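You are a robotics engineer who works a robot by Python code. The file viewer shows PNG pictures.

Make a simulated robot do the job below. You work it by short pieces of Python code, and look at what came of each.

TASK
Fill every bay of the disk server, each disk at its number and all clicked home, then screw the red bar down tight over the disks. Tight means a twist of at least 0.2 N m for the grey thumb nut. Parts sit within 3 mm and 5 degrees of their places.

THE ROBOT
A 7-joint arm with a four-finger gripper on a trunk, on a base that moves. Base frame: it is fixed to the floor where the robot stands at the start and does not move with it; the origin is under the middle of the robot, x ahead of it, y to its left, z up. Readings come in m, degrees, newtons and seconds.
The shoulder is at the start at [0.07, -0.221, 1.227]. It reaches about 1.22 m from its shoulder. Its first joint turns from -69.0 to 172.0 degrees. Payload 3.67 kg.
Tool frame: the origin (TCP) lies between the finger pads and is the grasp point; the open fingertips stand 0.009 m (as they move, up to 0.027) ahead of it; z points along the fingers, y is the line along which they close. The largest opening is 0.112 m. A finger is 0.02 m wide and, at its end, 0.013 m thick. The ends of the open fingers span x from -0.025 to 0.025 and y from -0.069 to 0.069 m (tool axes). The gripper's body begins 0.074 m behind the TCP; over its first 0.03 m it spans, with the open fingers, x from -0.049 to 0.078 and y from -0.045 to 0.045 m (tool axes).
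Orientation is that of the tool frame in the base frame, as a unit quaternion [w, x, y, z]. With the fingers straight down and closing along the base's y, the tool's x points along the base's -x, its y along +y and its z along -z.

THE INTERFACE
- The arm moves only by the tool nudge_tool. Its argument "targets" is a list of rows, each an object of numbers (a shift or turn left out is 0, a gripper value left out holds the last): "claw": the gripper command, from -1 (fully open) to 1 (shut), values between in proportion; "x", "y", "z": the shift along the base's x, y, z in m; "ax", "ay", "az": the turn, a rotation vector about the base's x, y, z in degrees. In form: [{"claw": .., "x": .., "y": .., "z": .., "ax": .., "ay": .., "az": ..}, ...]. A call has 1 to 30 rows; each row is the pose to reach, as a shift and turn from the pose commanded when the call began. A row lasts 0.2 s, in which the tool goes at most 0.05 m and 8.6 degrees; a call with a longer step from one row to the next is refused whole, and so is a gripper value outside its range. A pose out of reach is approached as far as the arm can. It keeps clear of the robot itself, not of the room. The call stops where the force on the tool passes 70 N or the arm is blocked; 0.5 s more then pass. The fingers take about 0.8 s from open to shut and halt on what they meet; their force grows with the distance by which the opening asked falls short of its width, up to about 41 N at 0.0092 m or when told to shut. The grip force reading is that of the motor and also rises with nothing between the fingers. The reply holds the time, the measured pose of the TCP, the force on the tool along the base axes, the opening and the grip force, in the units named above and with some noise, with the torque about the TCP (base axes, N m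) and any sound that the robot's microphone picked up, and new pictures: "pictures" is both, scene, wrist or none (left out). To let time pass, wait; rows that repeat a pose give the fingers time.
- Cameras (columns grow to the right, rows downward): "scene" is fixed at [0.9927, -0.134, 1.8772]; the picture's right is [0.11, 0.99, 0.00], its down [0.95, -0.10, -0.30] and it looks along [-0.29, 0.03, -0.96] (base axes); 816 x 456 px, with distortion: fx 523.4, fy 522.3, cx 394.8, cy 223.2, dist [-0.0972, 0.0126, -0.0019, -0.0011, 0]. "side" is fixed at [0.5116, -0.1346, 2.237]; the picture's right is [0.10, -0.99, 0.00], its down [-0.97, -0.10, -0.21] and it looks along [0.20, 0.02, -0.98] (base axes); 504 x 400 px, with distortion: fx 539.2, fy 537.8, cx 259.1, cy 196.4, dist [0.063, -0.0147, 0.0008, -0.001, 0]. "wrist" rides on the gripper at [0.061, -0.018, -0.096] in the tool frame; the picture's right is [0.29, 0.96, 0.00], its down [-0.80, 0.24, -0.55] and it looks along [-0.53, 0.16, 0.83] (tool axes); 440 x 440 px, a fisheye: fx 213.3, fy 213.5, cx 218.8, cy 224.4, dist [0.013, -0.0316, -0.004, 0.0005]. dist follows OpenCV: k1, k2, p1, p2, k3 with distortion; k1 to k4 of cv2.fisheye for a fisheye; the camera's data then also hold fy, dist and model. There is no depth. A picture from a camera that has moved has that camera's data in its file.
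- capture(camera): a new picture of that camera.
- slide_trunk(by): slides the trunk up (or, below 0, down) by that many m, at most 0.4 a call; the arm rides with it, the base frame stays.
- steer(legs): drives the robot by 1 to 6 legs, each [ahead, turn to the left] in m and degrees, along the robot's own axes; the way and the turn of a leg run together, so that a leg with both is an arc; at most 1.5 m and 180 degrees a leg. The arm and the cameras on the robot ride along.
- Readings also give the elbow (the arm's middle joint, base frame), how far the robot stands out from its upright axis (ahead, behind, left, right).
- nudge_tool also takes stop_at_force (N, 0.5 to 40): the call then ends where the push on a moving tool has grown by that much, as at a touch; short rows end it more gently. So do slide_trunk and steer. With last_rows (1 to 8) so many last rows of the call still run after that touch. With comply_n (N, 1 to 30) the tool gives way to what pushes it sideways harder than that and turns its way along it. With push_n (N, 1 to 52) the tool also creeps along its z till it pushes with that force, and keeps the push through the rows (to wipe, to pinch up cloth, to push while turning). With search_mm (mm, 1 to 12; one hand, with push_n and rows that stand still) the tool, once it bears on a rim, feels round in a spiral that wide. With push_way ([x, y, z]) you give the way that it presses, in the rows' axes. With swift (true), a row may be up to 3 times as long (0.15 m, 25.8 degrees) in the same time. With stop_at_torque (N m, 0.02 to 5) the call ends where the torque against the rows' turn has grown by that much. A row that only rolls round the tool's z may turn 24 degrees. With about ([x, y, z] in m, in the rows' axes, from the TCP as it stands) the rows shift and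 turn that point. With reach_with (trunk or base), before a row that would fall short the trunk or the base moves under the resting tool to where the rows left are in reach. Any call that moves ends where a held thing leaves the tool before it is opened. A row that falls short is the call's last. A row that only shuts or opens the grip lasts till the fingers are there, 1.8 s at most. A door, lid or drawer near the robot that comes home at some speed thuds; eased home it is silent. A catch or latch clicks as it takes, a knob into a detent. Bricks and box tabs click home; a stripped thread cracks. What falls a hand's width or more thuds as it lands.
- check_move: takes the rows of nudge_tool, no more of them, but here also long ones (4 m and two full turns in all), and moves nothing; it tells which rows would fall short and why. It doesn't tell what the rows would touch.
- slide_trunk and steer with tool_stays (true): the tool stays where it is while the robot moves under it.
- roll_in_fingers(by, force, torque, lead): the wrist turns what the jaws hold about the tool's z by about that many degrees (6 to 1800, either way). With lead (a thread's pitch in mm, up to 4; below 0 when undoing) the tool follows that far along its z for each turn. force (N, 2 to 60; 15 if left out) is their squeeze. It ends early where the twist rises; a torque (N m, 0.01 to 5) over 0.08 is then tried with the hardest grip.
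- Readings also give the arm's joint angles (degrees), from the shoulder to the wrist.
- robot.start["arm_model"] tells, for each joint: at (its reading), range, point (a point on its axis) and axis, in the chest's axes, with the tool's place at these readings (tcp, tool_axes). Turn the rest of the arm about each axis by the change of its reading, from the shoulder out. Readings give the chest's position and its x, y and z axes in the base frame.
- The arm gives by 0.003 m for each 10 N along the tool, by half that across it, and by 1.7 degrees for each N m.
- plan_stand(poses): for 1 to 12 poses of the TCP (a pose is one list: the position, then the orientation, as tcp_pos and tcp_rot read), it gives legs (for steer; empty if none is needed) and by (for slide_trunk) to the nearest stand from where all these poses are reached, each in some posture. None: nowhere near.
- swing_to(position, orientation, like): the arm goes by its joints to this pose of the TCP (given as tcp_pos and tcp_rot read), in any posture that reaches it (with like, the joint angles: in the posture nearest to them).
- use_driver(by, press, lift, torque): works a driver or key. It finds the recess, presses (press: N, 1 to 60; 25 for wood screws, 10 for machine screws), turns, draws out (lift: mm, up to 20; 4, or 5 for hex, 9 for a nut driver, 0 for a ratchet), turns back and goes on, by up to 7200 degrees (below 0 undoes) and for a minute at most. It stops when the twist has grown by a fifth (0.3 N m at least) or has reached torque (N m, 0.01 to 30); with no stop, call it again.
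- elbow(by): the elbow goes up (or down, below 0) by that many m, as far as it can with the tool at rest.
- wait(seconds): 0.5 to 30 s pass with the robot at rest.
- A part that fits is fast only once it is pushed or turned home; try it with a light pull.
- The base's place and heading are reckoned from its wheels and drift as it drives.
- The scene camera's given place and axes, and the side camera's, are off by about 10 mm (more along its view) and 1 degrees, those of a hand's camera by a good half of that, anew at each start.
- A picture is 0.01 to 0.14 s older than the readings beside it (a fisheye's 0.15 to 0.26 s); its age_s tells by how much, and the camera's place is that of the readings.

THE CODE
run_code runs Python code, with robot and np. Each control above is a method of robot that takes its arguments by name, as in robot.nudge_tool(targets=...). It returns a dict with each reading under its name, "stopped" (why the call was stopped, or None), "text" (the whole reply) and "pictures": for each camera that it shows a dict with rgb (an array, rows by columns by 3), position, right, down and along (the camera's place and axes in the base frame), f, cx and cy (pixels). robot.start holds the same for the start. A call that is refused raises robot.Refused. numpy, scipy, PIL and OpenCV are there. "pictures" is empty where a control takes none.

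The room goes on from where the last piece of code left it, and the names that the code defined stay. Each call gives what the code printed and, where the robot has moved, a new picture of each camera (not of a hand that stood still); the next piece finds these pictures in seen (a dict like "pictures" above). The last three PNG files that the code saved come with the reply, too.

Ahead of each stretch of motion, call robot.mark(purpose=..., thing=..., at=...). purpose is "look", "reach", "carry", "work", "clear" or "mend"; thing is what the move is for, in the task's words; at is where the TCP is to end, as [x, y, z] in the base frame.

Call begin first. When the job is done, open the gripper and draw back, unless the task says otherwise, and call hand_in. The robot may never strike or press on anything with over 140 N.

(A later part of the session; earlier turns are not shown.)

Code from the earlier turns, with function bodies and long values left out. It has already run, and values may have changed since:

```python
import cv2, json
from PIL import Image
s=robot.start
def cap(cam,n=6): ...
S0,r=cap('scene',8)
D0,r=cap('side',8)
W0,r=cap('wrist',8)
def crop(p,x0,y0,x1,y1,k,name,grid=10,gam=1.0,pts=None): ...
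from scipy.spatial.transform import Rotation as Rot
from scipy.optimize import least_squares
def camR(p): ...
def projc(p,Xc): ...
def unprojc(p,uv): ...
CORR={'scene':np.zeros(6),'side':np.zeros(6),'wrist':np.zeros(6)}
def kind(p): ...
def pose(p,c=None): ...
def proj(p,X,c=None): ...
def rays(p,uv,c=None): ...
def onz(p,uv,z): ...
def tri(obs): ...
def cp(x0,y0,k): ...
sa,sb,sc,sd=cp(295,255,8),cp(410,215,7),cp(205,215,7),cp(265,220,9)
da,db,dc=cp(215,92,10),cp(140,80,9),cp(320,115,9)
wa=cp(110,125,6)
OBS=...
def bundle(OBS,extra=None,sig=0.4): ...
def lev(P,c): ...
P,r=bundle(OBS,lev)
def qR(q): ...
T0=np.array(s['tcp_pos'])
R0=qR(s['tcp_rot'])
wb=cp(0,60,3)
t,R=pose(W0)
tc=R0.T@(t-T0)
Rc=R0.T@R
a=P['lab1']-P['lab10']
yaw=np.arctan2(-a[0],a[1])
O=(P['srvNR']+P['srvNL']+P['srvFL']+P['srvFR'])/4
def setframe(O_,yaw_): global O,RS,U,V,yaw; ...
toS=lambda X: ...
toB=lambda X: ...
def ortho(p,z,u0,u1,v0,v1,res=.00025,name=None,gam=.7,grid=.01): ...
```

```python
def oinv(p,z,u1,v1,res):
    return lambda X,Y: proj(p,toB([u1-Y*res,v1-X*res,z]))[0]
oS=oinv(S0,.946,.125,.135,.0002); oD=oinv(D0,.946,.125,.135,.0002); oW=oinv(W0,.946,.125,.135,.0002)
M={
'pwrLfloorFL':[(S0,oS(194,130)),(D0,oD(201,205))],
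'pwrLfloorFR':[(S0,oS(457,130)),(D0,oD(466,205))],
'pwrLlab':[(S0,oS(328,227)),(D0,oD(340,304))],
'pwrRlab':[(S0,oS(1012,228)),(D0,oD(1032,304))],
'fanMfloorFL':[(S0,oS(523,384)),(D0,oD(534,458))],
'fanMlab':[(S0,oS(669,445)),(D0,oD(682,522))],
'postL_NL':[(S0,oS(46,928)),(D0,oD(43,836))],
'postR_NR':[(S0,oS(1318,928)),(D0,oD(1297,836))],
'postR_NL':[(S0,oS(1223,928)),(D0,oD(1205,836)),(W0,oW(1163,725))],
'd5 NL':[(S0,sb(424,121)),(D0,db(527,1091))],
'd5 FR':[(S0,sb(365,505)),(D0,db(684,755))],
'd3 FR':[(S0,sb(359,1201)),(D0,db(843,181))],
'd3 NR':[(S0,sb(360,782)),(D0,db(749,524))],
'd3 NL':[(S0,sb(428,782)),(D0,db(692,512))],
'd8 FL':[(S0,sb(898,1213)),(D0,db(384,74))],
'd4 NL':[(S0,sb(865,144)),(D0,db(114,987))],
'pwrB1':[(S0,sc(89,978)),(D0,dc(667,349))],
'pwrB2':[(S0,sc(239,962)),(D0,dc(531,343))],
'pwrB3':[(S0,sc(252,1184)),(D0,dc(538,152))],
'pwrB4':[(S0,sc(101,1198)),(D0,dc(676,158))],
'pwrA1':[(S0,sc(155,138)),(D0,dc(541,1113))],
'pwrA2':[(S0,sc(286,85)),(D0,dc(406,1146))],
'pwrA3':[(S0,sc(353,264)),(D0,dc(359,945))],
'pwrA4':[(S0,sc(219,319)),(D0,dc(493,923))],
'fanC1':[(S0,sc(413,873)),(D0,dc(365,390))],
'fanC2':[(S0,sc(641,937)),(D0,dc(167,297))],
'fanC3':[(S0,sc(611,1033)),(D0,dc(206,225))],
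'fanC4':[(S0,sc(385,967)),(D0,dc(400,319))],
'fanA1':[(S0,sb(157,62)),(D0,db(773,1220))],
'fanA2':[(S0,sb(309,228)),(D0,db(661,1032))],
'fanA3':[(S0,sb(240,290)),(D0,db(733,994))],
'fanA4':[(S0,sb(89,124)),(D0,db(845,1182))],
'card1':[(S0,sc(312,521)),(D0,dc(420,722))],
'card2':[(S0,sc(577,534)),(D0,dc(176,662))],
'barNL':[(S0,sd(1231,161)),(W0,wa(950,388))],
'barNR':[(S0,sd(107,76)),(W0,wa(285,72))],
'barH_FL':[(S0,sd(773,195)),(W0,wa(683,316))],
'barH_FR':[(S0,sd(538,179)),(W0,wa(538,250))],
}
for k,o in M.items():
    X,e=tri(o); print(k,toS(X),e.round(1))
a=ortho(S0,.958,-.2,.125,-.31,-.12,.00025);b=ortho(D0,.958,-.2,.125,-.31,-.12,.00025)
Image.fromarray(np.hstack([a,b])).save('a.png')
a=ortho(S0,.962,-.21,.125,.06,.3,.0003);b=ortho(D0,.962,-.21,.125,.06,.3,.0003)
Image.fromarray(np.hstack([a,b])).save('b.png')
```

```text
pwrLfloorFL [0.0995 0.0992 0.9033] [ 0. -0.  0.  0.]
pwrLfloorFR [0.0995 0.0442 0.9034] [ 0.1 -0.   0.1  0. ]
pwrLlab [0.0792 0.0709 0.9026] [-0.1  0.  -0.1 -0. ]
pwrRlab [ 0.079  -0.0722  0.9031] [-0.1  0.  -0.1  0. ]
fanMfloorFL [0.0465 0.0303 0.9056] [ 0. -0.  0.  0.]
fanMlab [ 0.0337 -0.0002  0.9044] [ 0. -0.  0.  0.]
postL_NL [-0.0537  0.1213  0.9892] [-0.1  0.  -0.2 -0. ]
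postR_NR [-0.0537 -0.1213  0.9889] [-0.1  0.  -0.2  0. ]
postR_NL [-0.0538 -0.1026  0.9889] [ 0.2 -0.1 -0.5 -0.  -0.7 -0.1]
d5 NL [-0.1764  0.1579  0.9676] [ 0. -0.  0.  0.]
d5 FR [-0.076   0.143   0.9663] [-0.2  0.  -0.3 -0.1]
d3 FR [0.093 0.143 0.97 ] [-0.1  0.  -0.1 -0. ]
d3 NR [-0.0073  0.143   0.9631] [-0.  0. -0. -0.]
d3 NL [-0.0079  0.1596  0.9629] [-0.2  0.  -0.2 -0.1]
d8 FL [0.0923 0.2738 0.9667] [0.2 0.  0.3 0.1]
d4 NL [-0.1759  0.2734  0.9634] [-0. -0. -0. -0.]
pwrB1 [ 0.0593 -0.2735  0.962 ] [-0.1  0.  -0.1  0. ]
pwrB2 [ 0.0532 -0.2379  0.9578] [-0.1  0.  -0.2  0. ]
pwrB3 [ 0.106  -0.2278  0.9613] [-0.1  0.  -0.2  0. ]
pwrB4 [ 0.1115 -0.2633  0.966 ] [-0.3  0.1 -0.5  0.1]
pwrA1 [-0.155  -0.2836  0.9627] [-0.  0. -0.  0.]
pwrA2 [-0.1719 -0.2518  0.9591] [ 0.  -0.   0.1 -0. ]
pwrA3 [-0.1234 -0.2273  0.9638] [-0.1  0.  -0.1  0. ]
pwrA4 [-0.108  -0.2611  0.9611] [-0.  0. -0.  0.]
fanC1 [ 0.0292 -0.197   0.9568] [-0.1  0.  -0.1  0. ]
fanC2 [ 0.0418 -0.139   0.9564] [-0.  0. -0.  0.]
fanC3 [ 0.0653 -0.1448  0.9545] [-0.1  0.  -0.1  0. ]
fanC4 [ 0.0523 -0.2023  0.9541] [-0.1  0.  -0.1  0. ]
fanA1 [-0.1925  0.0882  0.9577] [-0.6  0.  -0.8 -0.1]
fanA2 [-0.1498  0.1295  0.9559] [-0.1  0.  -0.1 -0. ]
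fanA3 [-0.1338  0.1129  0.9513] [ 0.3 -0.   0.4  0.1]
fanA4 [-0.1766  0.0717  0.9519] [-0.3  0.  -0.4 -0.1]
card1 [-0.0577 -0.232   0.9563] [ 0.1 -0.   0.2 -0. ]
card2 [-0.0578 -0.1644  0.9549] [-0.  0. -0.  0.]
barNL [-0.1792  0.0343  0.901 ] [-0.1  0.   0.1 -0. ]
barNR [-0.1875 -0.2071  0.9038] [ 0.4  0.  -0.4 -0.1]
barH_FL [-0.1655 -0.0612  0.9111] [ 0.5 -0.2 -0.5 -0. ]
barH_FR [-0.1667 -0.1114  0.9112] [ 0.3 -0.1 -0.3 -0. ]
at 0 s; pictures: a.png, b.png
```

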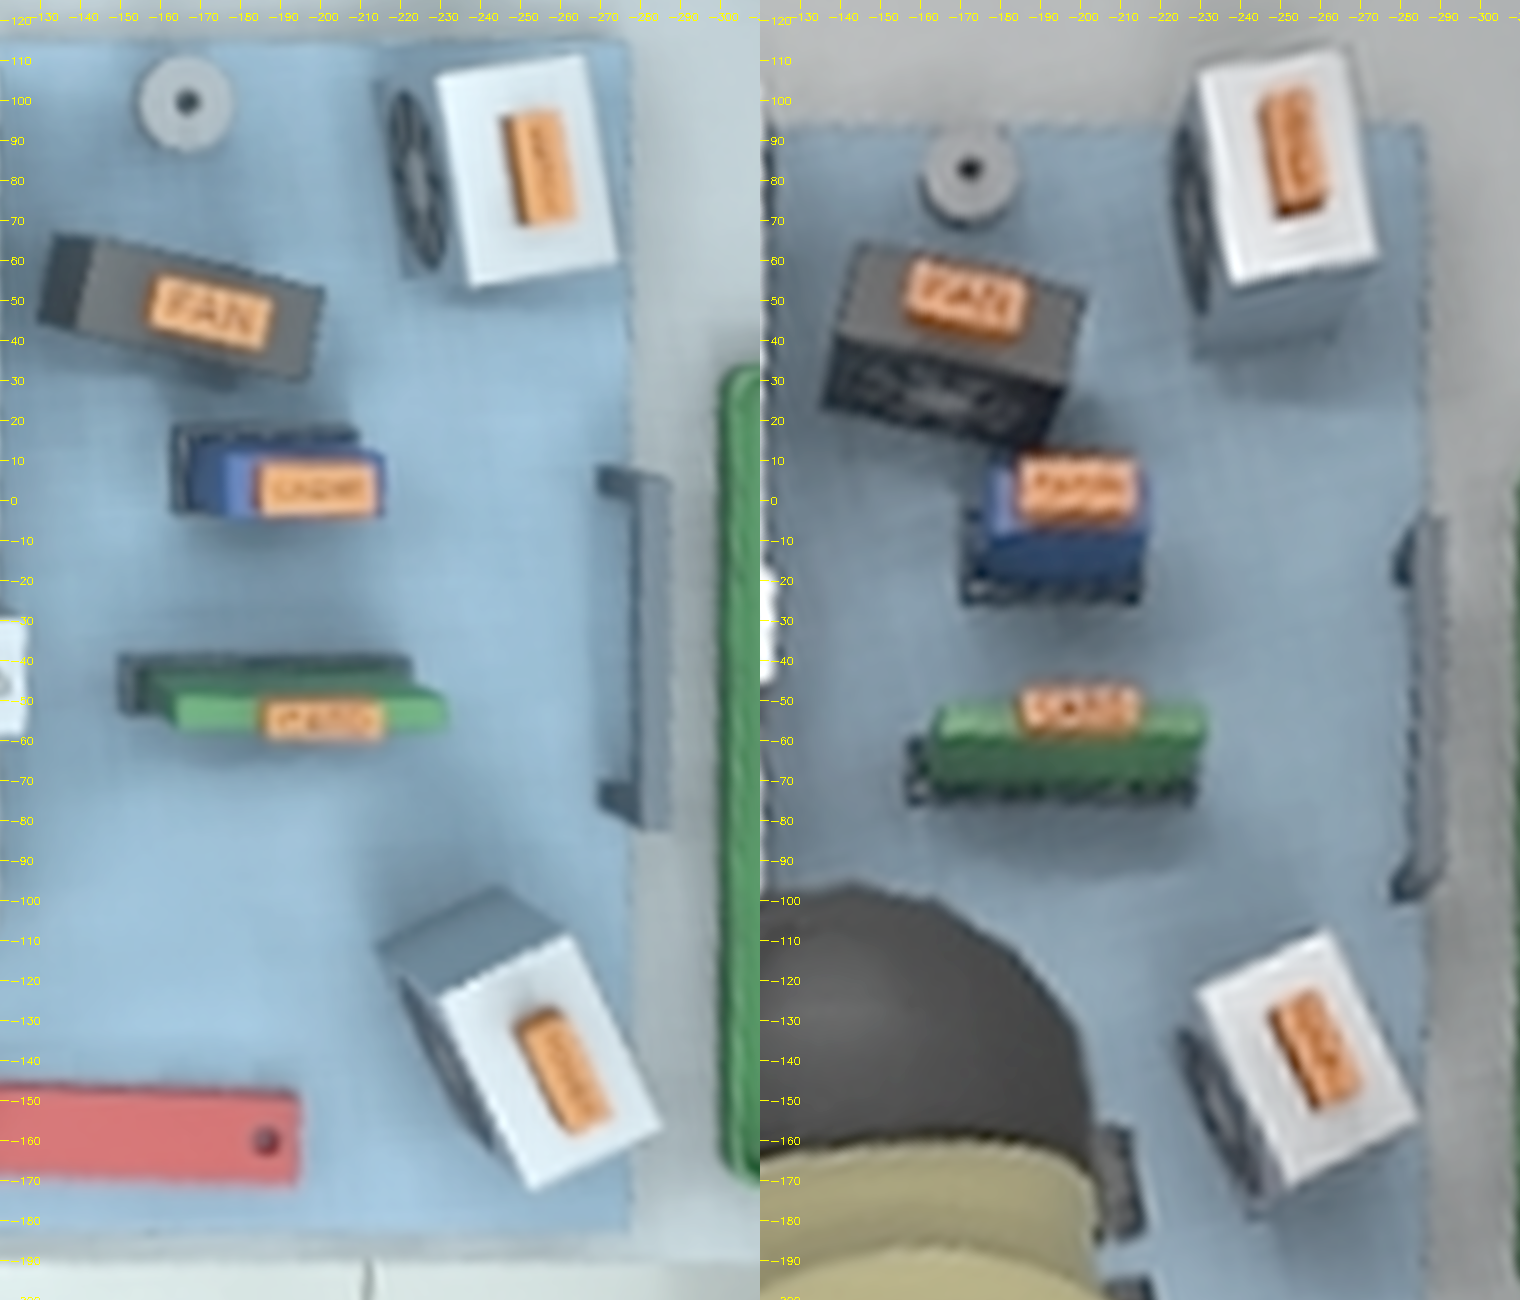

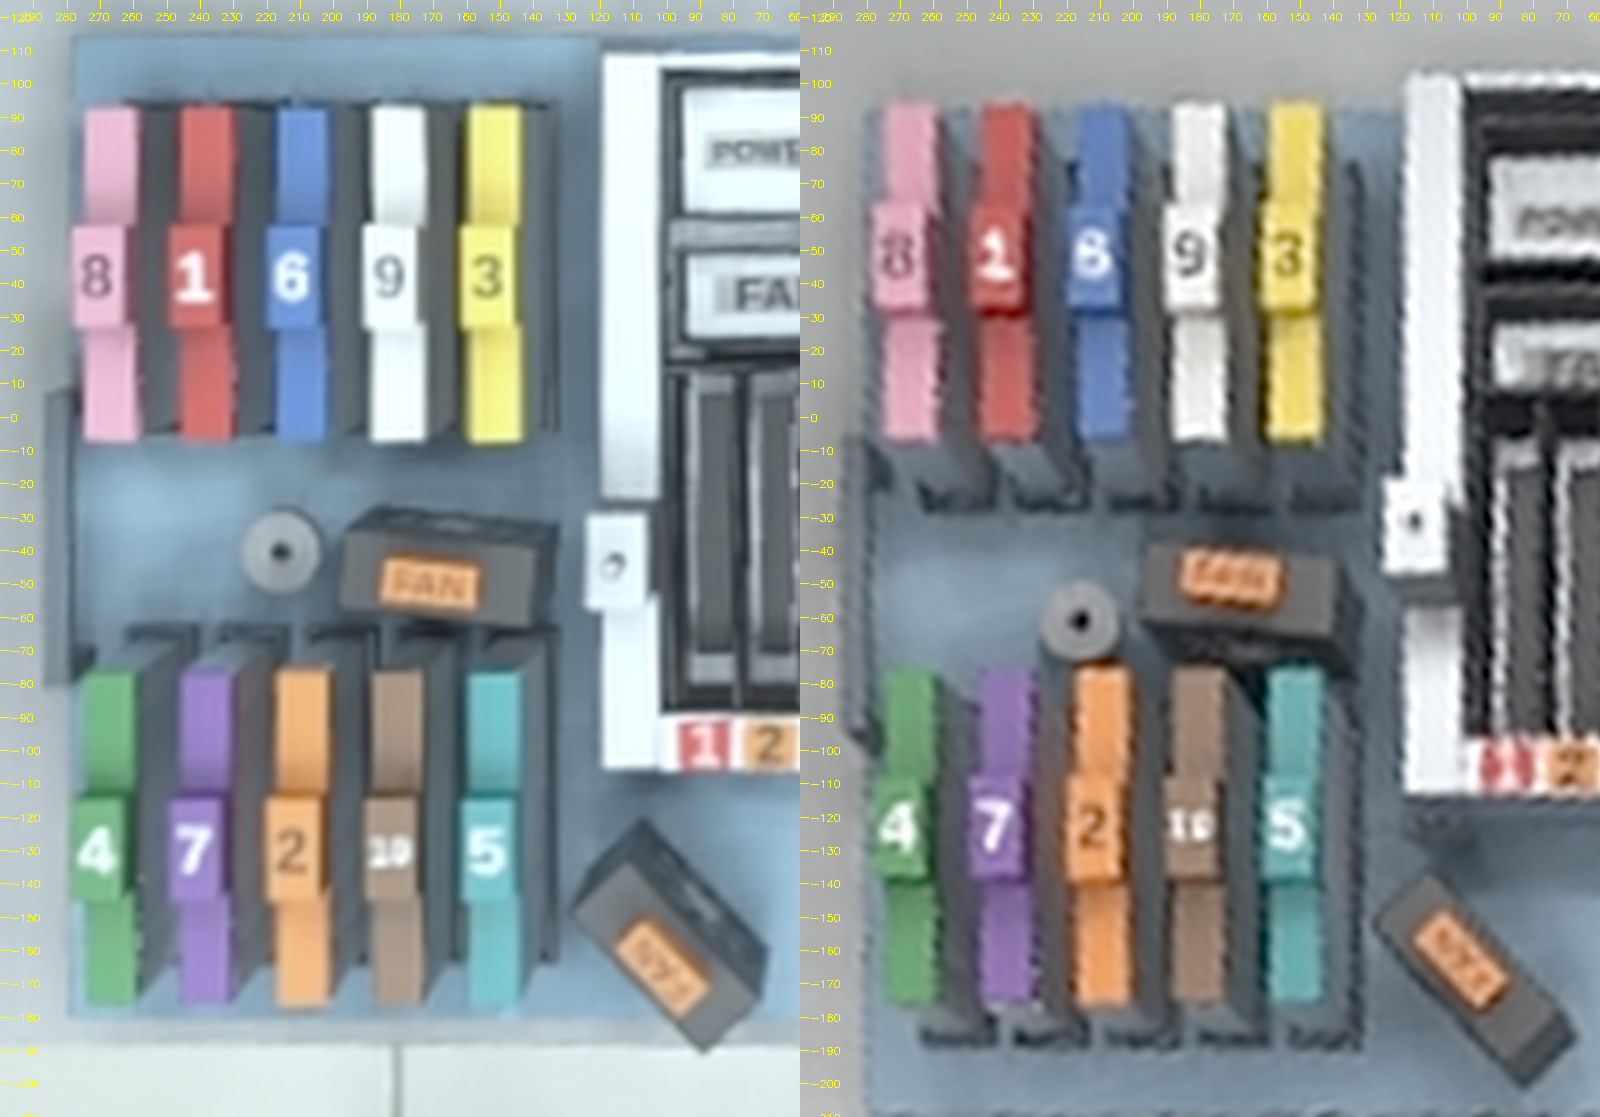

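```python
RDOWN=np.array([[-1,0,0],[0,1,0],[0,0,-1.]])
def Rz(d): return Rot.from_euler('z',d,degrees=True).as_matrix()
def Rtool(psiS,tilt=0):
    # psiS: yaw against the server frame; tilt about the tool's y
    return Rz(np.degrees(yaw)+psiS)@RDOWN@Rot.from_euler('y',tilt,degrees=True).as_matrix()
CMD={'p':np.array(s['tcp_pos']),'R':qR(s['tcp_rot']),'c':-1.}
LAST=s; LOG=[]
def g2c(g): return float(np.clip(1-g/.056,-1,1))
def row(p,R,c):
    d=p-CMD['p']; a=Rot.from_matrix(R@CMD['R'].T).as_rotvec(degrees=True)
    return dict(x=float(d[0]),y=float(d[1]),z=float(d[2]),ax=float(a[0]),ay=float(a[1]),az=float(a[2]),claw=float(c))
def st(r):
    p=np.array(r['tcp_pos']);R=qR(r['tcp_rot'])
    e=Rot.from_matrix(RS.T@R@RDOWN.T).as_euler('zyx',degrees=True)
    print('t=%.1f'%r['clock'],'S',(toS(p)*1000).round(1),'ypr',e.round(2),'F',(np.array(r['force'])@RS).round(1),'M',(np.array(r['moment'])@RS).round(2),'gap',r['finger_gap'],'gf',r['gripper_force'],'stop',r['stopped'])
    for l in r['text'].split('\n'):
        if not l.startswith(('clock','tcp_','force:','moment','finger_gap','gripper_force','joint angles','elbow','trunk travel','robot x','stands out','chest')): print('   |',l)
def run(poses,sync=False,**kw):
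    global LAST
    assert len(poses)<=30,len(poses)
    r=robot.nudge_tool(targets=[row(*q) for q in poses],**kw)
    LAST=r; LOG.append(r)
    if r['stopped'] or sync:
        CMD.update(p=np.array(r['tcp_pos']),R=poses[-1][1],c=poses[-1][2])
    else: CMD.update(p=poses[-1][0].copy(),R=poses[-1][1],c=poses[-1][2])
    st(r); return r
def path(wps,v=.04,w=8.,rad=.02,ease=True):
    # wps: (pos,R,claw); rounded corners, eased ends
    pts=[(CMD['p'],CMD['R'],CMD['c'])]+[(np.array(p,float),R,c) for p,R,c in wps]
    dense=[];T=[]
    t=0
    for (p0,R0_,c0),(p1,R1,c1) in zip(pts[:-1],pts[1:]):
        rv=Rot.from_matrix(R1@R0_.T).as_rotvec()
        L=max(np.linalg.norm(p1-p0)/v,np.degrees(np.linalg.norm(rv))/w,1e-3)
        n=max(2,int(L*40))
        for k in range(n):
            f=k/n; dense.append((p0+f*(p1-p0),Rot.from_rotvec(rv*f).as_matrix()@R0_,c0+f*(c1-c0))); T.append(t+f*L)
        t+=L
    dense.append(pts[-1]);T.append(t);T=np.array(T)
    Pp=np.array([d[0] for d in dense]); Ps=Pp.copy()
    h=rad/v
    for i in range(len(T)):
        hh=min(h,T[i],t-T[i])
        if hh>0:
            tt=np.linspace(T[i]-hh,T[i]+hh,15); Ps[i]=[np.interp(tt,T,Pp[:,j]).mean() for j in range(3)]
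    n=max(1,int(np.ceil(t+(1 if ease else 0))))
    while True:
        wts=np.ones(n)
        if ease and n>=3: wts[0]=.55; wts[-1]=.45
        if wts.max()*t/wts.sum()<=1.0001: break
        n+=1
    ts=np.cumsum(wts)/wts.sum()*t; out=[]
    for x in ts:
        i=min(int(np.searchsorted(T,x-1e-9)),len(T)-1); out.append((Ps[i],dense[i][1],dense[i][2]))
    out[-1]=pts[-1]
    return out
def chk(lst):
    return robot.check_move(targets=[row(p,R,0) for p,R in lst])['text']
print(chk([(toB([-.054,-.198,.99]),Rtool(-90)),(toB([.064,0,1.06]),Rtool(-90)),(toB([.083,-.251,.99]),Rtool(10)),(toB([.043,.283,1.08]),Rtool(-90)),(toB([.043,.283,.99]),Rtool(-90)),(toB([.1,-.177,.925]),Rtool(-90)),(toB([-.163,.1,.98]),Rtool(45))]))
```

```text
every row is in reach
at 0 s; pictures: scene, wrist, side
```

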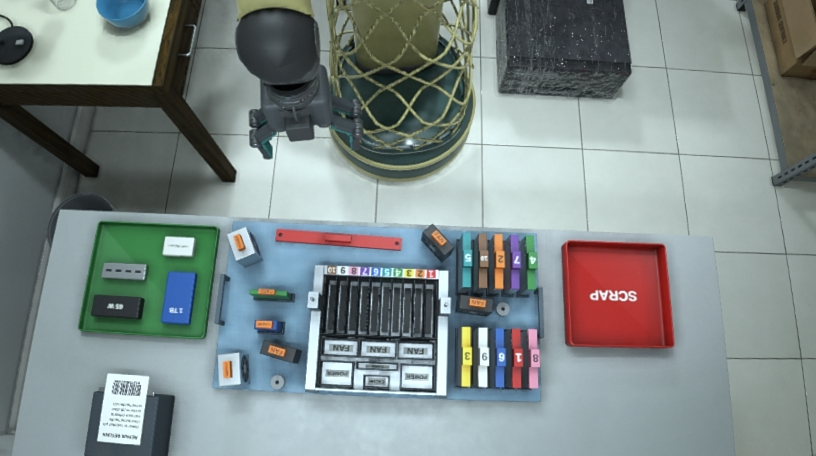

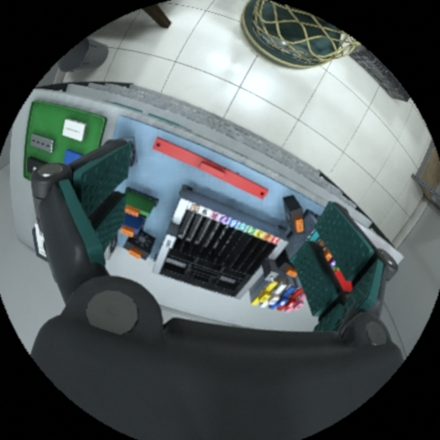

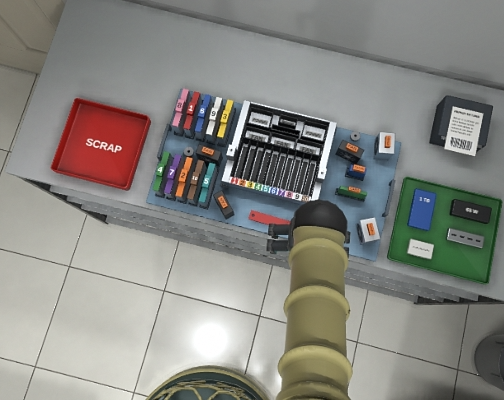

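```python
VIEWS={}
def wcap(name,n=8):
    p,_=cap('wrist',n); p['tcp']=np.array(LAST['tcp_pos']); p['Rt']=qR(LAST['tcp_rot']); p['gap']=LAST['finger_gap']; del p['all']
    VIEWS[name]=p; return p
robot.mark(purpose='reach',thing='card',at=toB([-.054,-.198,.985]).tolist())
run(path([(toB([-.105,-.150,1.09]),Rtool(-35),-1)]))
W1=wcap('w1'); S1,_=cap('scene',4); D1,_=cap('side',4)
crop(W1,0,40,440,360,3.4,'a.png',grid=20,gam=.7)
```

```text
t=1.9 S [-103.  -149.  1089.6] ypr [-35.19   0.16  -0.2 ] F [-0.2  1.   0.3] M [ 0.01 -0.03 -0.03] gap 0.112 gf 0.0 stop None
   | joints allow a turn about the tool's z of: [50.0, -250.0]
at 2 s; pictures: scene, wrist, side, a.png
```

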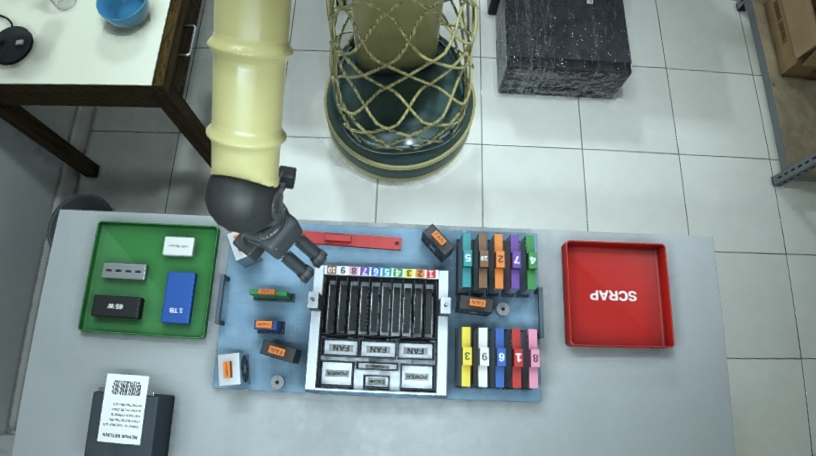

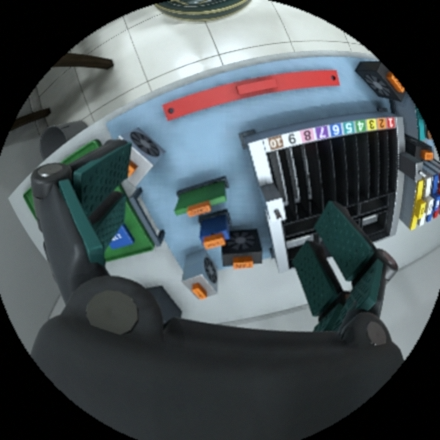

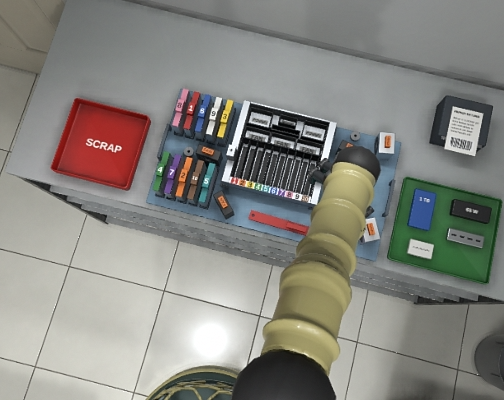

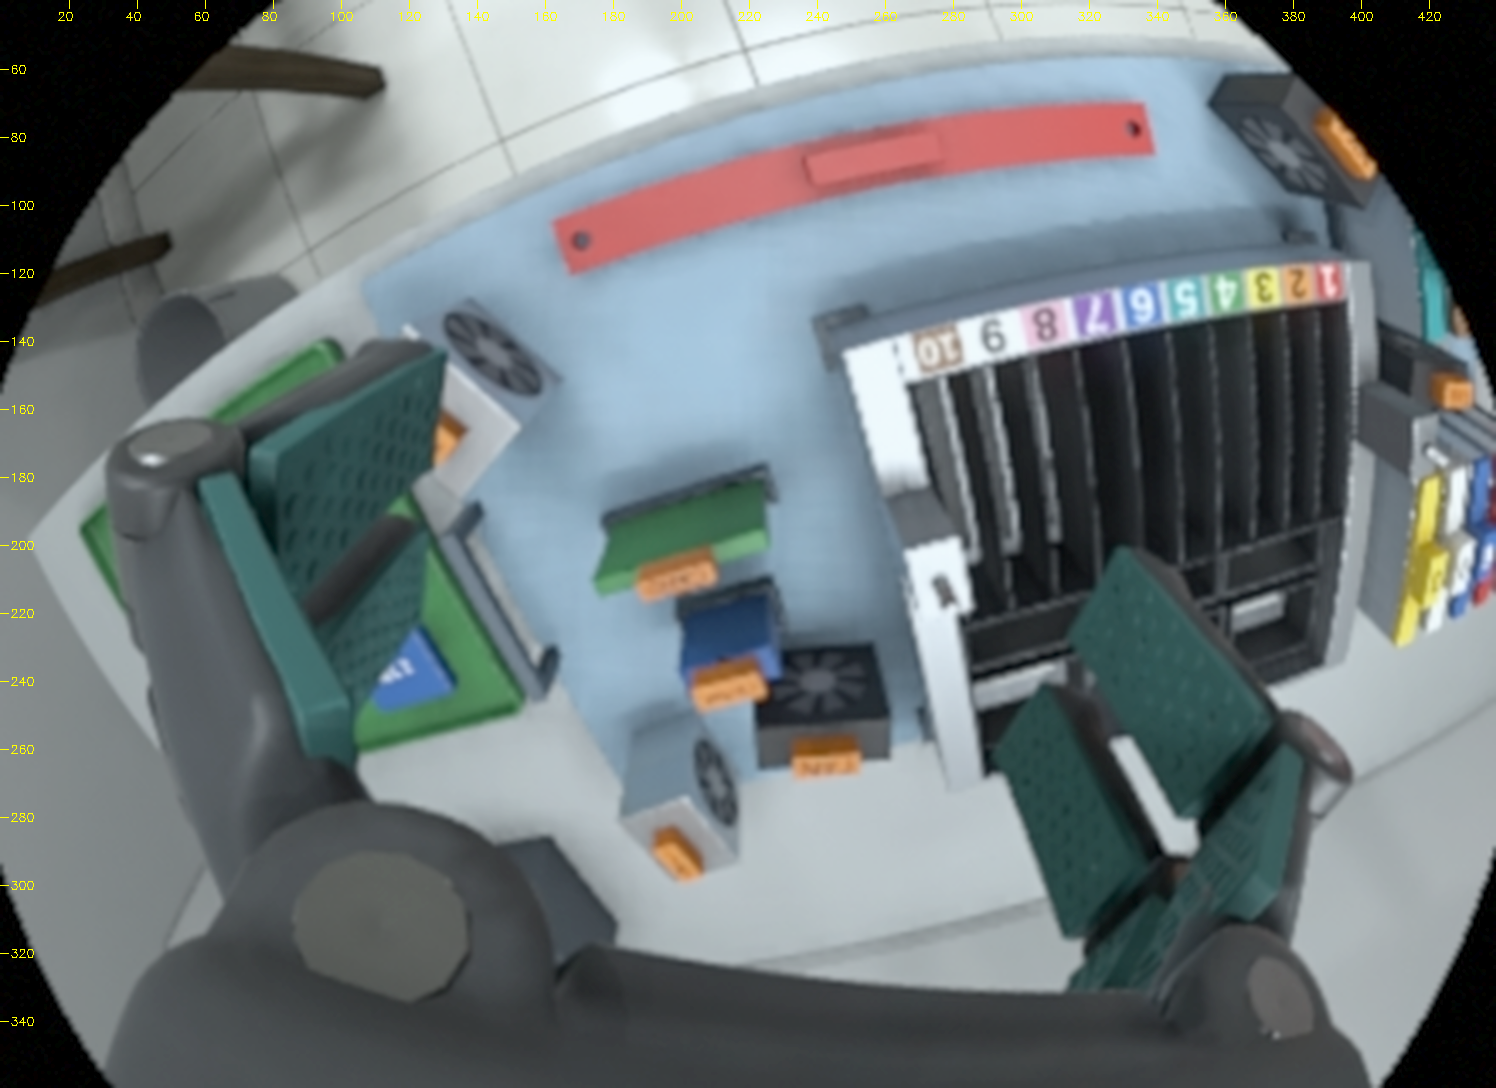

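```python
print(LAST['text'])
print(chk([(toB([-.054,-.198,1.03]),Rtool(-90))]))
print(chk([(toB([-.054,-.198,1.03]),Rtool(-90)),(toB([.064,0,1.06]),Rtool(-90))]))
wd=cp(0,40,3.4)
crop(W1,150,50,410,210,6,'a.png',gam=.7)
crop(W1,160,170,310,310,9,'b.png',gam=.7)
```

```text
clock: 1.9
tcp_pos: [0.7763, -0.2858, 1.0896]
tcp_rot: [-0.001, 0.372, 0.928, -0.002]
force: [-0.1, 1.0, 0.3]
moment: [0.01, -0.03, -0.03]
finger_gap: 0.112
gripper_force: 0.0
joint angles: [142.0, -6.0, -12.9, 97.7, 16.9, -47.0, 25.3]
elbow: [0.4182, -0.1766, 1.615]
joints allow a turn about the tool's z of: [50.0, -250.0]
trunk travel left (down, up): [-0.675, 0.165]
robot x, y, heading: [0.0004, -0.003, 0.0]
stands out: [0.845, 0.28, 0.3, 0.357]
chest position: [-0.0005, -0.0008, 1.2275]
chest axes: [[1.0, 0.0, -0.0001], [0.0, 1.0, -0.0001], [0.0001, 0.0001, 1.0]]
every row is in reach
every row is in reach
at 2 s; pictures: scene, wrist, side, a.png, b.png
```

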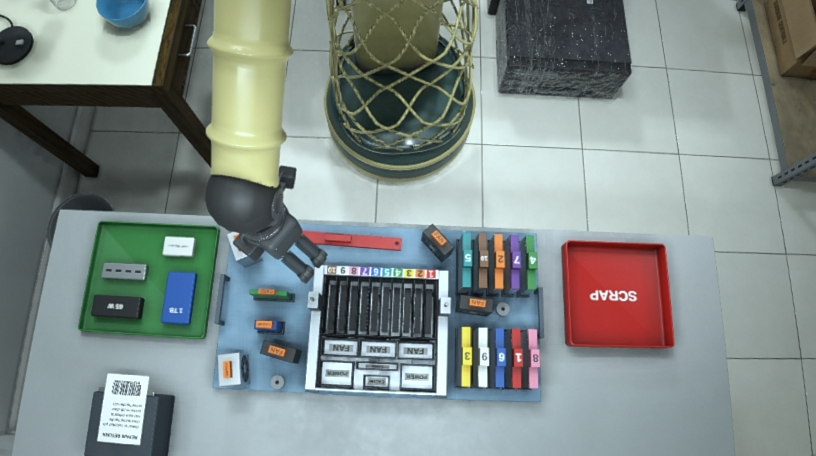

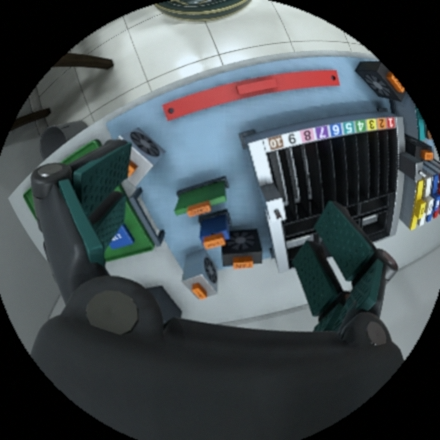

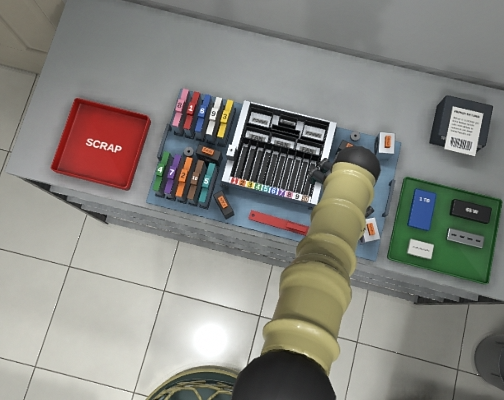

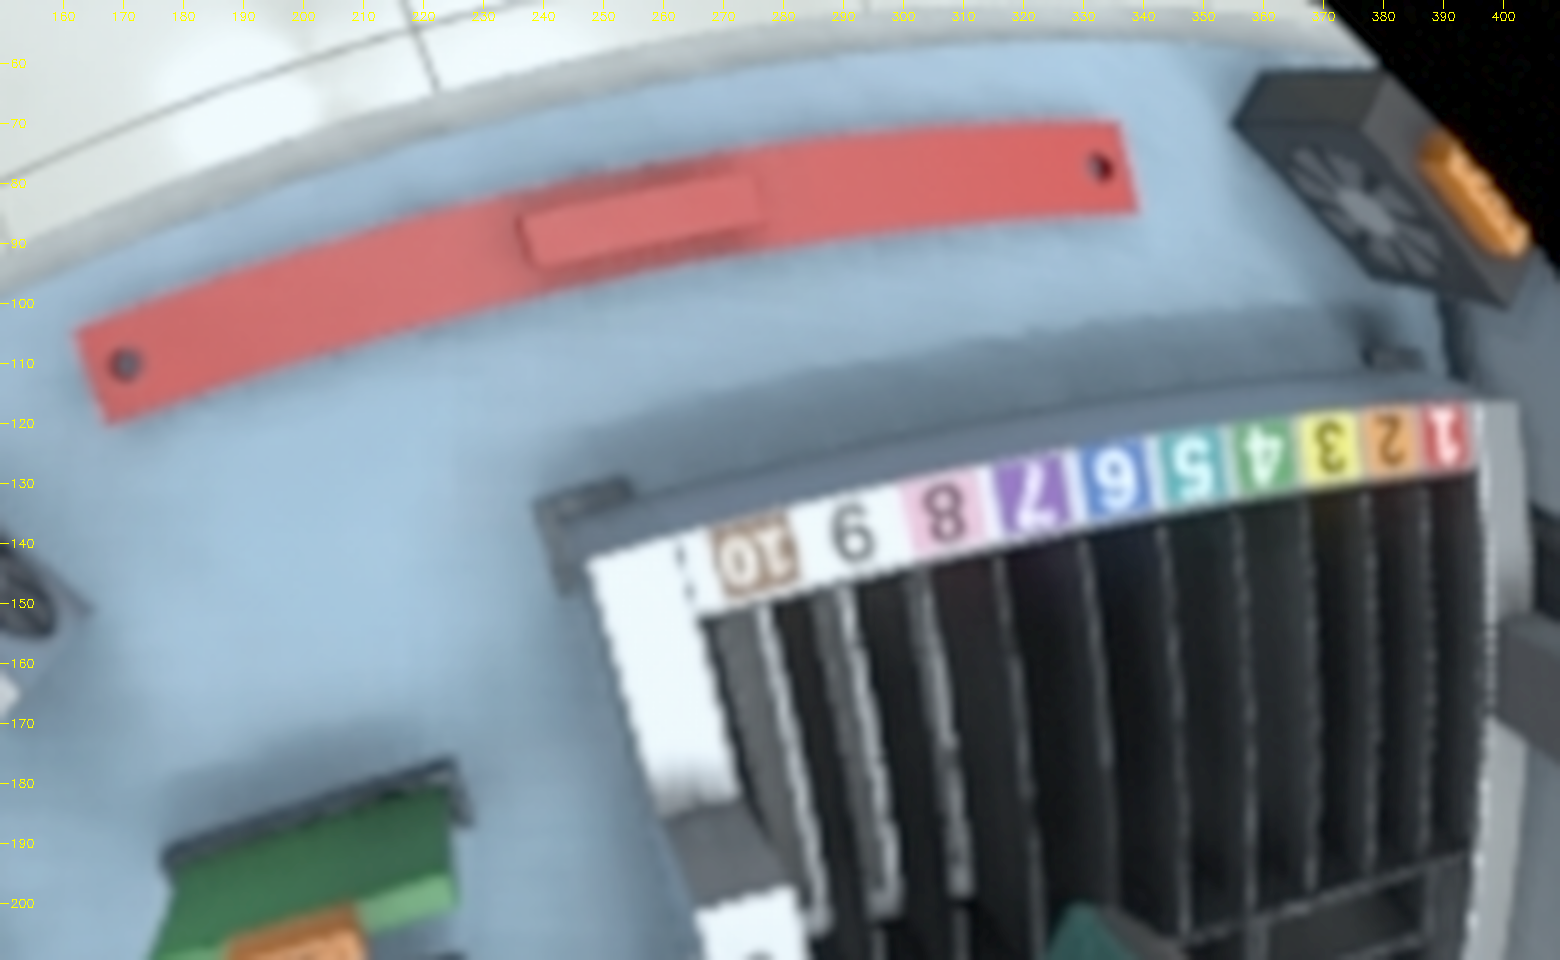

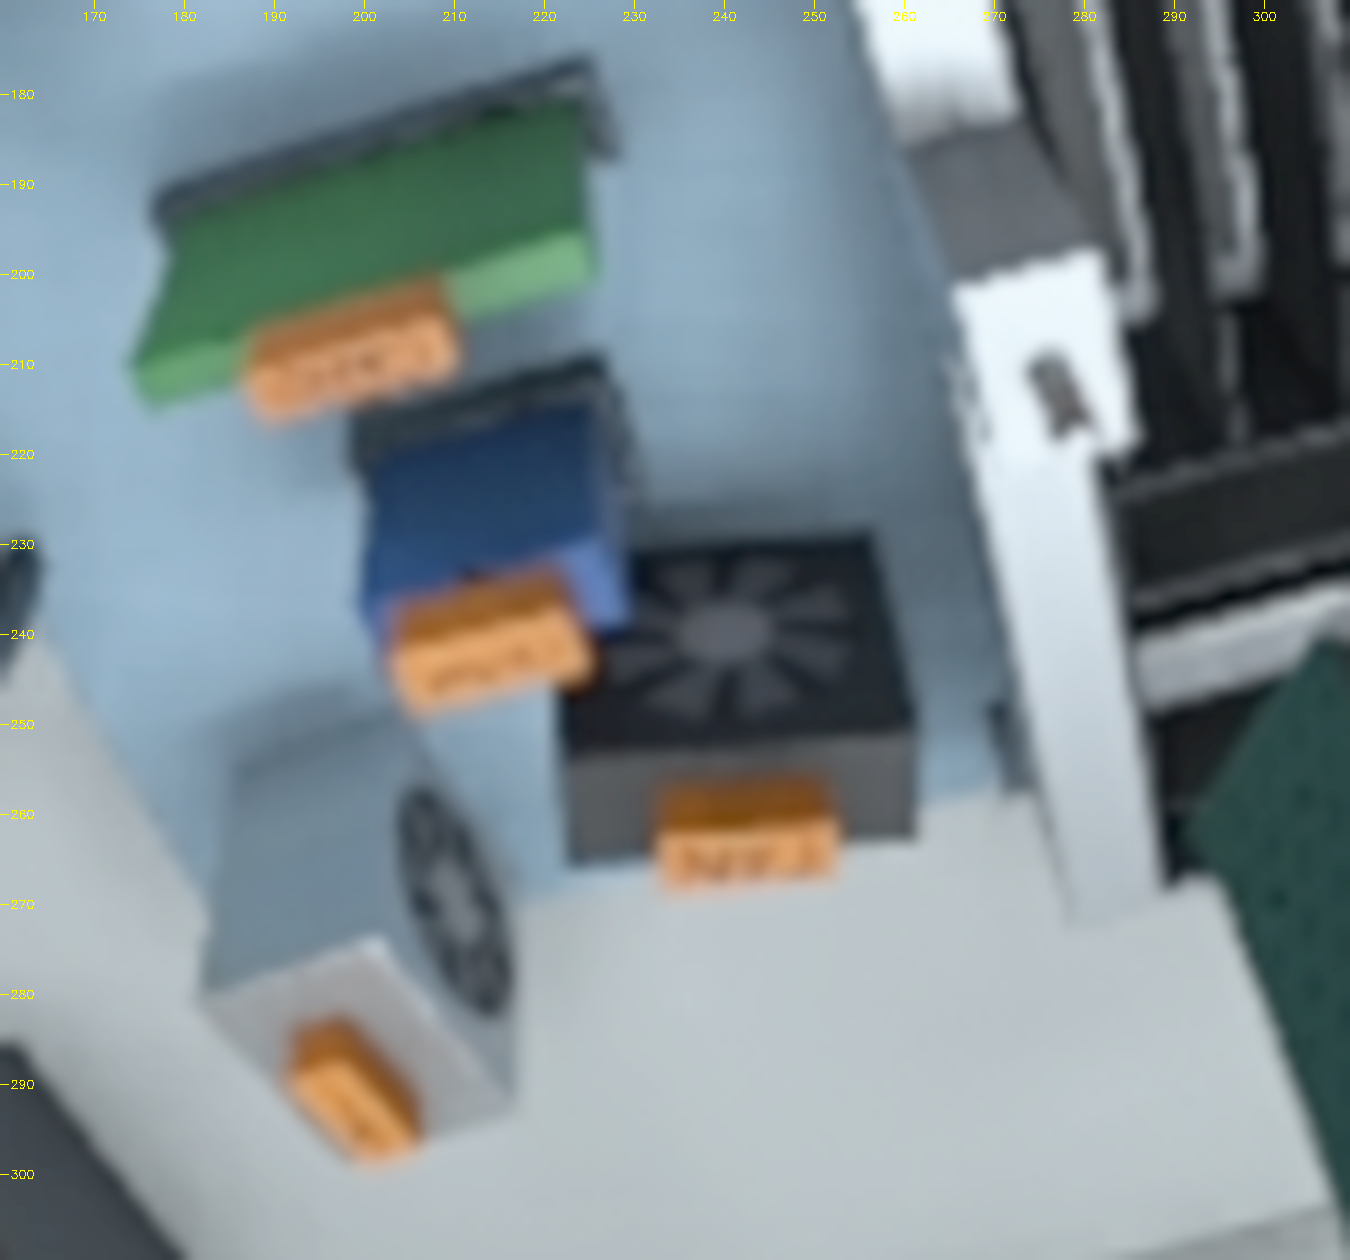

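```python
def cap(cam,n=6):
    ims=[];ps=[]
    for i in range(n):
        r=robot.capture(camera=cam); p=r['pictures'][cam]
        ims.append(p['rgb'].astype(np.float32)); ps.append(p)
    p=dict(p); p['rgb']=np.clip(np.mean(ims,0)+.5,0,255).astype(np.uint8); p['all']=ims
    for k in ('position','right','down','along'): p[k]=np.mean([q[k] for q in ps],0)
    p['sd']=np.std([np.r_[q['position'],q['right'],q['along']] for q in ps],0)
    return p,r
W1=wcap('w1'); print(W1['sd'],W1['position'],W1['right'],W1['along'])
e1=cp(150,50,6); e2=cp(160,170,9)
add={'holeR':e1(125,364),'holeL':e1(1099,167),'srvNR':e1(586,561),'srvNL':e1(1518,400),'lab10':e1(756,557),'lab8':e1(945,513),'lab7':e1(1033,494),'lab6':e1(1115,478),'lab5':e1(1194,464),'lab4':e1(1265,453),'lab3':e1(1330,444),'lab2':e1(1390,437),'lab1':e1(1444,433),
'card':e2(354,365),'cache':e2(495,661),'fanC':e2(747,857),'pwrB':e2(357,1108),'srvFR':e2(1068,929)}
for k,uv in add.items():
    print(k,(proj(W1,P[k])[0]-uv).round(1)); OBS[k].append((W1,uv))
OBS['postR_NL']=M['postR_NL']+[(W1,e2(1101,250))]
OBS['postR_NR']=M['postR_NR']+[(W1,e2(951,288))]
OBS['postL_NL']=M['postL_NL']
P,r=bundle(OBS,lev)
def rep():
    print({k:((v[:3]*1000).round(1),np.degrees(v[3:]).round(2)) for k,v in CORR.items()})
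    for k,o in OBS.items(): print(k,(toS(P[k])*1000).round(1),np.concatenate([proj(p,P[k])[0]-uv for p,uv in o]).round(1))
rep()
```

```text
[0. 0. 0. 0. 0. 0. 0. 0. 0.] [ 0.7179 -0.2552  1.1861] [ 0.4508  0.8926 -0.0048] [ 0.4931 -0.2535 -0.8322]
holeR [-4.8  1.5]
holeL [-3.1 -0.7]
srvNR [-5.4  1. ]
srvNL [-1.9  0.1]
lab10 [-5.2  1.1]
lab8 [-4.7  0.7]
lab7 [-4.3  0.6]
lab6 [-3.7  0.6]
lab5 [-3.5  0.6]
lab4 [-2.9  0.6]
lab3 [-2.3  0.7]
lab2 [-2.   0.6]
lab1 [-1.3  0.4]
card [-5.5  2. ]
cache [-5.1  1.7]
fanC [-4.1  0.6]
pwrB [-3.8 -0. ]
srvFR [-2.7  0.7]
{'scene': (array([2.1, 2.7, 5.2]), array([-0.64,  0.07, -0.16])), 'side': (array([ 0.6, -4.1, -0.3]), array([-0.04,  0.26, -0.26])), 'wrist': (array([-1.1,  4.7,  6.1]), array([ 0.03, -0.07, -0.23]))}
srvNR [-101.7 -117.5  941. ] [-0.2  0.   0.   0.2  0.  -0.1]
srvNL [-102.1  125.3  941.2] [ 0.1  0.  -0.1 -0.2  0.  -0.4 -0.2  0.1]
srvFL [116.5 125.6 941. ] [-0.1 -0.1 -0.4 -0.  -0.2  0.2]
srvFR [ 117.4 -116.9  941. ] [-0.2  0.   0.2  0.2 -0.2  0.5  0.6 -0.3]
lab1 [-94.9  93.8 942.4] [-0.1 -0.   0.1  0.2  0.  -0.1  0.4  0.1]
lab2 [-94.9  73.6 942.5] [-0.1 -0.   0.1  0.1  0.2 -0.2  0.2  0.2]
lab3 [-94.8  53.7 942.5] [-0.1 -0.   0.   0.1  0.1 -0.3  0.2  0.2]
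lab4 [-94.7  33.8 942.6] [ 0.   0.   0.   0.1  0.1 -0.2  0.   0.1]
lab5 [-94.7  14.  942.6] [ 0.  -0.   0.   0.   0.1 -0.  -0.1  0.1]
lab6 [-94.5  -6.2 942.6] [ 0.   0.1  0.1  0.   0.  -0.1  0.   0. ]
lab7 [-94.5 -26.  942.6] [ 0.1  0.1  0.1  0.1  0.1  0.  -0.1 -0. ]
lab8 [-94.3 -45.9 942.6] [ 0.1  0.1  0.1  0.   0.1  0.1 -0.1 -0.1]
lab10 [-94.1 -85.7 942.6] [ 0.1  0.1  0.1  0.1  0.1  0.1 -0.1 -0. ]
holeR [-167.  -196.3  899.3] [-0.1 -0.   0.2 -0.  -0.   0.1]
holeL [-159.7   29.5  899.3] [ 0.   0.1 -0.2  0.3 -0.1  0.3  0.  -0.2]
nutL [-41.3 231.3 906.3] [ 0.  -0.   0.1 -0. ]
nutR [ 108.4 -173.3  906.3] [0. 0. 0. 0.]
fanA [-156.9  105.2  964.4] [ 0.1 -0.3  0.1 -0.2 -0.2 -0. ]
fanB [-42.5 174.7 964.4] [-0.1 -0.  -0.1 -0.2 -0.  -0.1]
fanC [  55.3 -166.7  964.4] [-0.1  0.   0.1  0.1 -0.1  0.3  0.2 -0.3]
card [ -46.2 -194.9  962.6] [ 0.1  0.1 -0.2  0.   0.1 -0.1 -0.2  0.2]
cache [  11.  -194.9  957.1] [ 0.1  0.  -0.2 -0.1  0.2 -0.1 -0.4  0.2]
pwrA [-131.7 -253.2  969.3] [-0.1 -0.2 -0.1 -0.3]
pwrB [  91.4 -247.6  969.4] [ 0.2 -0.   0.4 -0.1  0.  -0.1]
d5 [-119.9  156.   973.9] [-0.  -0.1 -0.  -0.1]
d10 [-119.8  184.9  973.9] [ 0.  -0.1  0.1 -0.1]
d2 [-119.9  214.1  973.9] [ 0.  -0.1  0.1 -0.1]
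d7 [-119.8  242.9  974. ] [0.1 0.1 0.1 0.1]
d4 [-120.2  271.7  973.9] [ 0.1 -0.1  0.1 -0.1]
d3 [ 50.1 156.7 974. ] [0.1 0.1 0.1 0.1]
d9 [ 50.1 185.8 974. ] [0.  0.  0.  0.1]
d6 [ 49.9 214.7 974. ] [-0.   0.1 -0.1  0.1]
d1 [ 49.7 243.6 974. ] [-0.   0.1 -0.1  0.1]
d8 [ 49.5 272.6 974. ] [0.1 0.  0.1 0.1]
matNL [-194.2  302.8  887.1] [-0.3 -0.  -0.4 -0.1]
matFR [ 125.4 -293.2  893.3] [-0.  0. -0.  0.]
studL [-33.4 117.3 989. ] [-0.2  0.  -0.3  0. ]
studR [ -33.  -108.7  989. ] [ 0.2 -0.1  0.3 -0.1]
postR_NL [-46.3 -99.  985.1] [ 0.1 -0.  -0.4 -0.2 -0.7  0.3 -0.1 -0.2]
postR_NR [ -46.2 -117.5  985. ] [-0.1 -0.  -0.1 -0.1 -0.  -0. ]
postL_NL [-47.  125.7 984.7] [-0.1  0.  -0.1 -0. ]
at 2 s; pictures: none, as the robot has not moved
```

```python
def reframe():
    n=[1,2,3,4,5,6,7,8,10]; L=np.array([P['lab%d'%i] for i in n])
    a=np.polyfit(n,L[:,:2],1)[0]; y1=np.arctan2(a[0],-a[1])
    b=(P['srvFL']+P['srvFR']-P['srvNL']-P['srvNR']); y2=np.arctan2(b[1],b[0])
    c=P['d8']+P['d4']-P['d3']-P['d5']; y3=np.arctan2(-c[0],c[1])
    O_=(P['srvNR']+P['srvNL']+P['srvFL']+P['srvFR'])/4; O_[2]=0
    print('yaw',np.degrees([y1,y2,y3]),'O',O_,'pitch',np.hypot(*a))
    setframe(O_,(y1+y2+y3)/3)
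reframe()
c=toS(P['card']); print(c)
run(path([(toB([c[0],c[1],1.02]),Rtool(-90),g2c(.044))]))
print(LAST['joint angles'])
W2=wcap('w2'); S2,_=cap('scene',4); D2,_=cap('side',4)
def show(p,x0=0,y0=0,x1=440,y1=360,k=3.4,name='a.png',names=None,gam=.7):
    pts=proj(p,np.array([P[n] for n in (names or P)]))
    crop(p,x0,y0,x1,y1,k,name,grid=20 if k<5 else 10,gam=gam,pts=pts)
show(W2)
```

```text
yaw [-8.2386 -8.3885 -8.2722] O [ 0.9082 -0.1507  0.    ] pitch 0.01992976283839649
[-0.0544 -0.1988  0.9626]
t=4.8 S [ -54.7 -199.7 1019.5] ypr [-89.98  -0.01  -0.16] F [0.1 0.9 0.2] M [-0.03  0.03 -0.02] gap 0.0439 gf 0.1 stop None
   | joints allow a turn about the tool's z of: [110.0, -300.0]
[129.5, -9.7, -24.7, 89.1, 33.3, -49.7, 66.0]
at 5 s; pictures: scene, wrist, side, a.png
```

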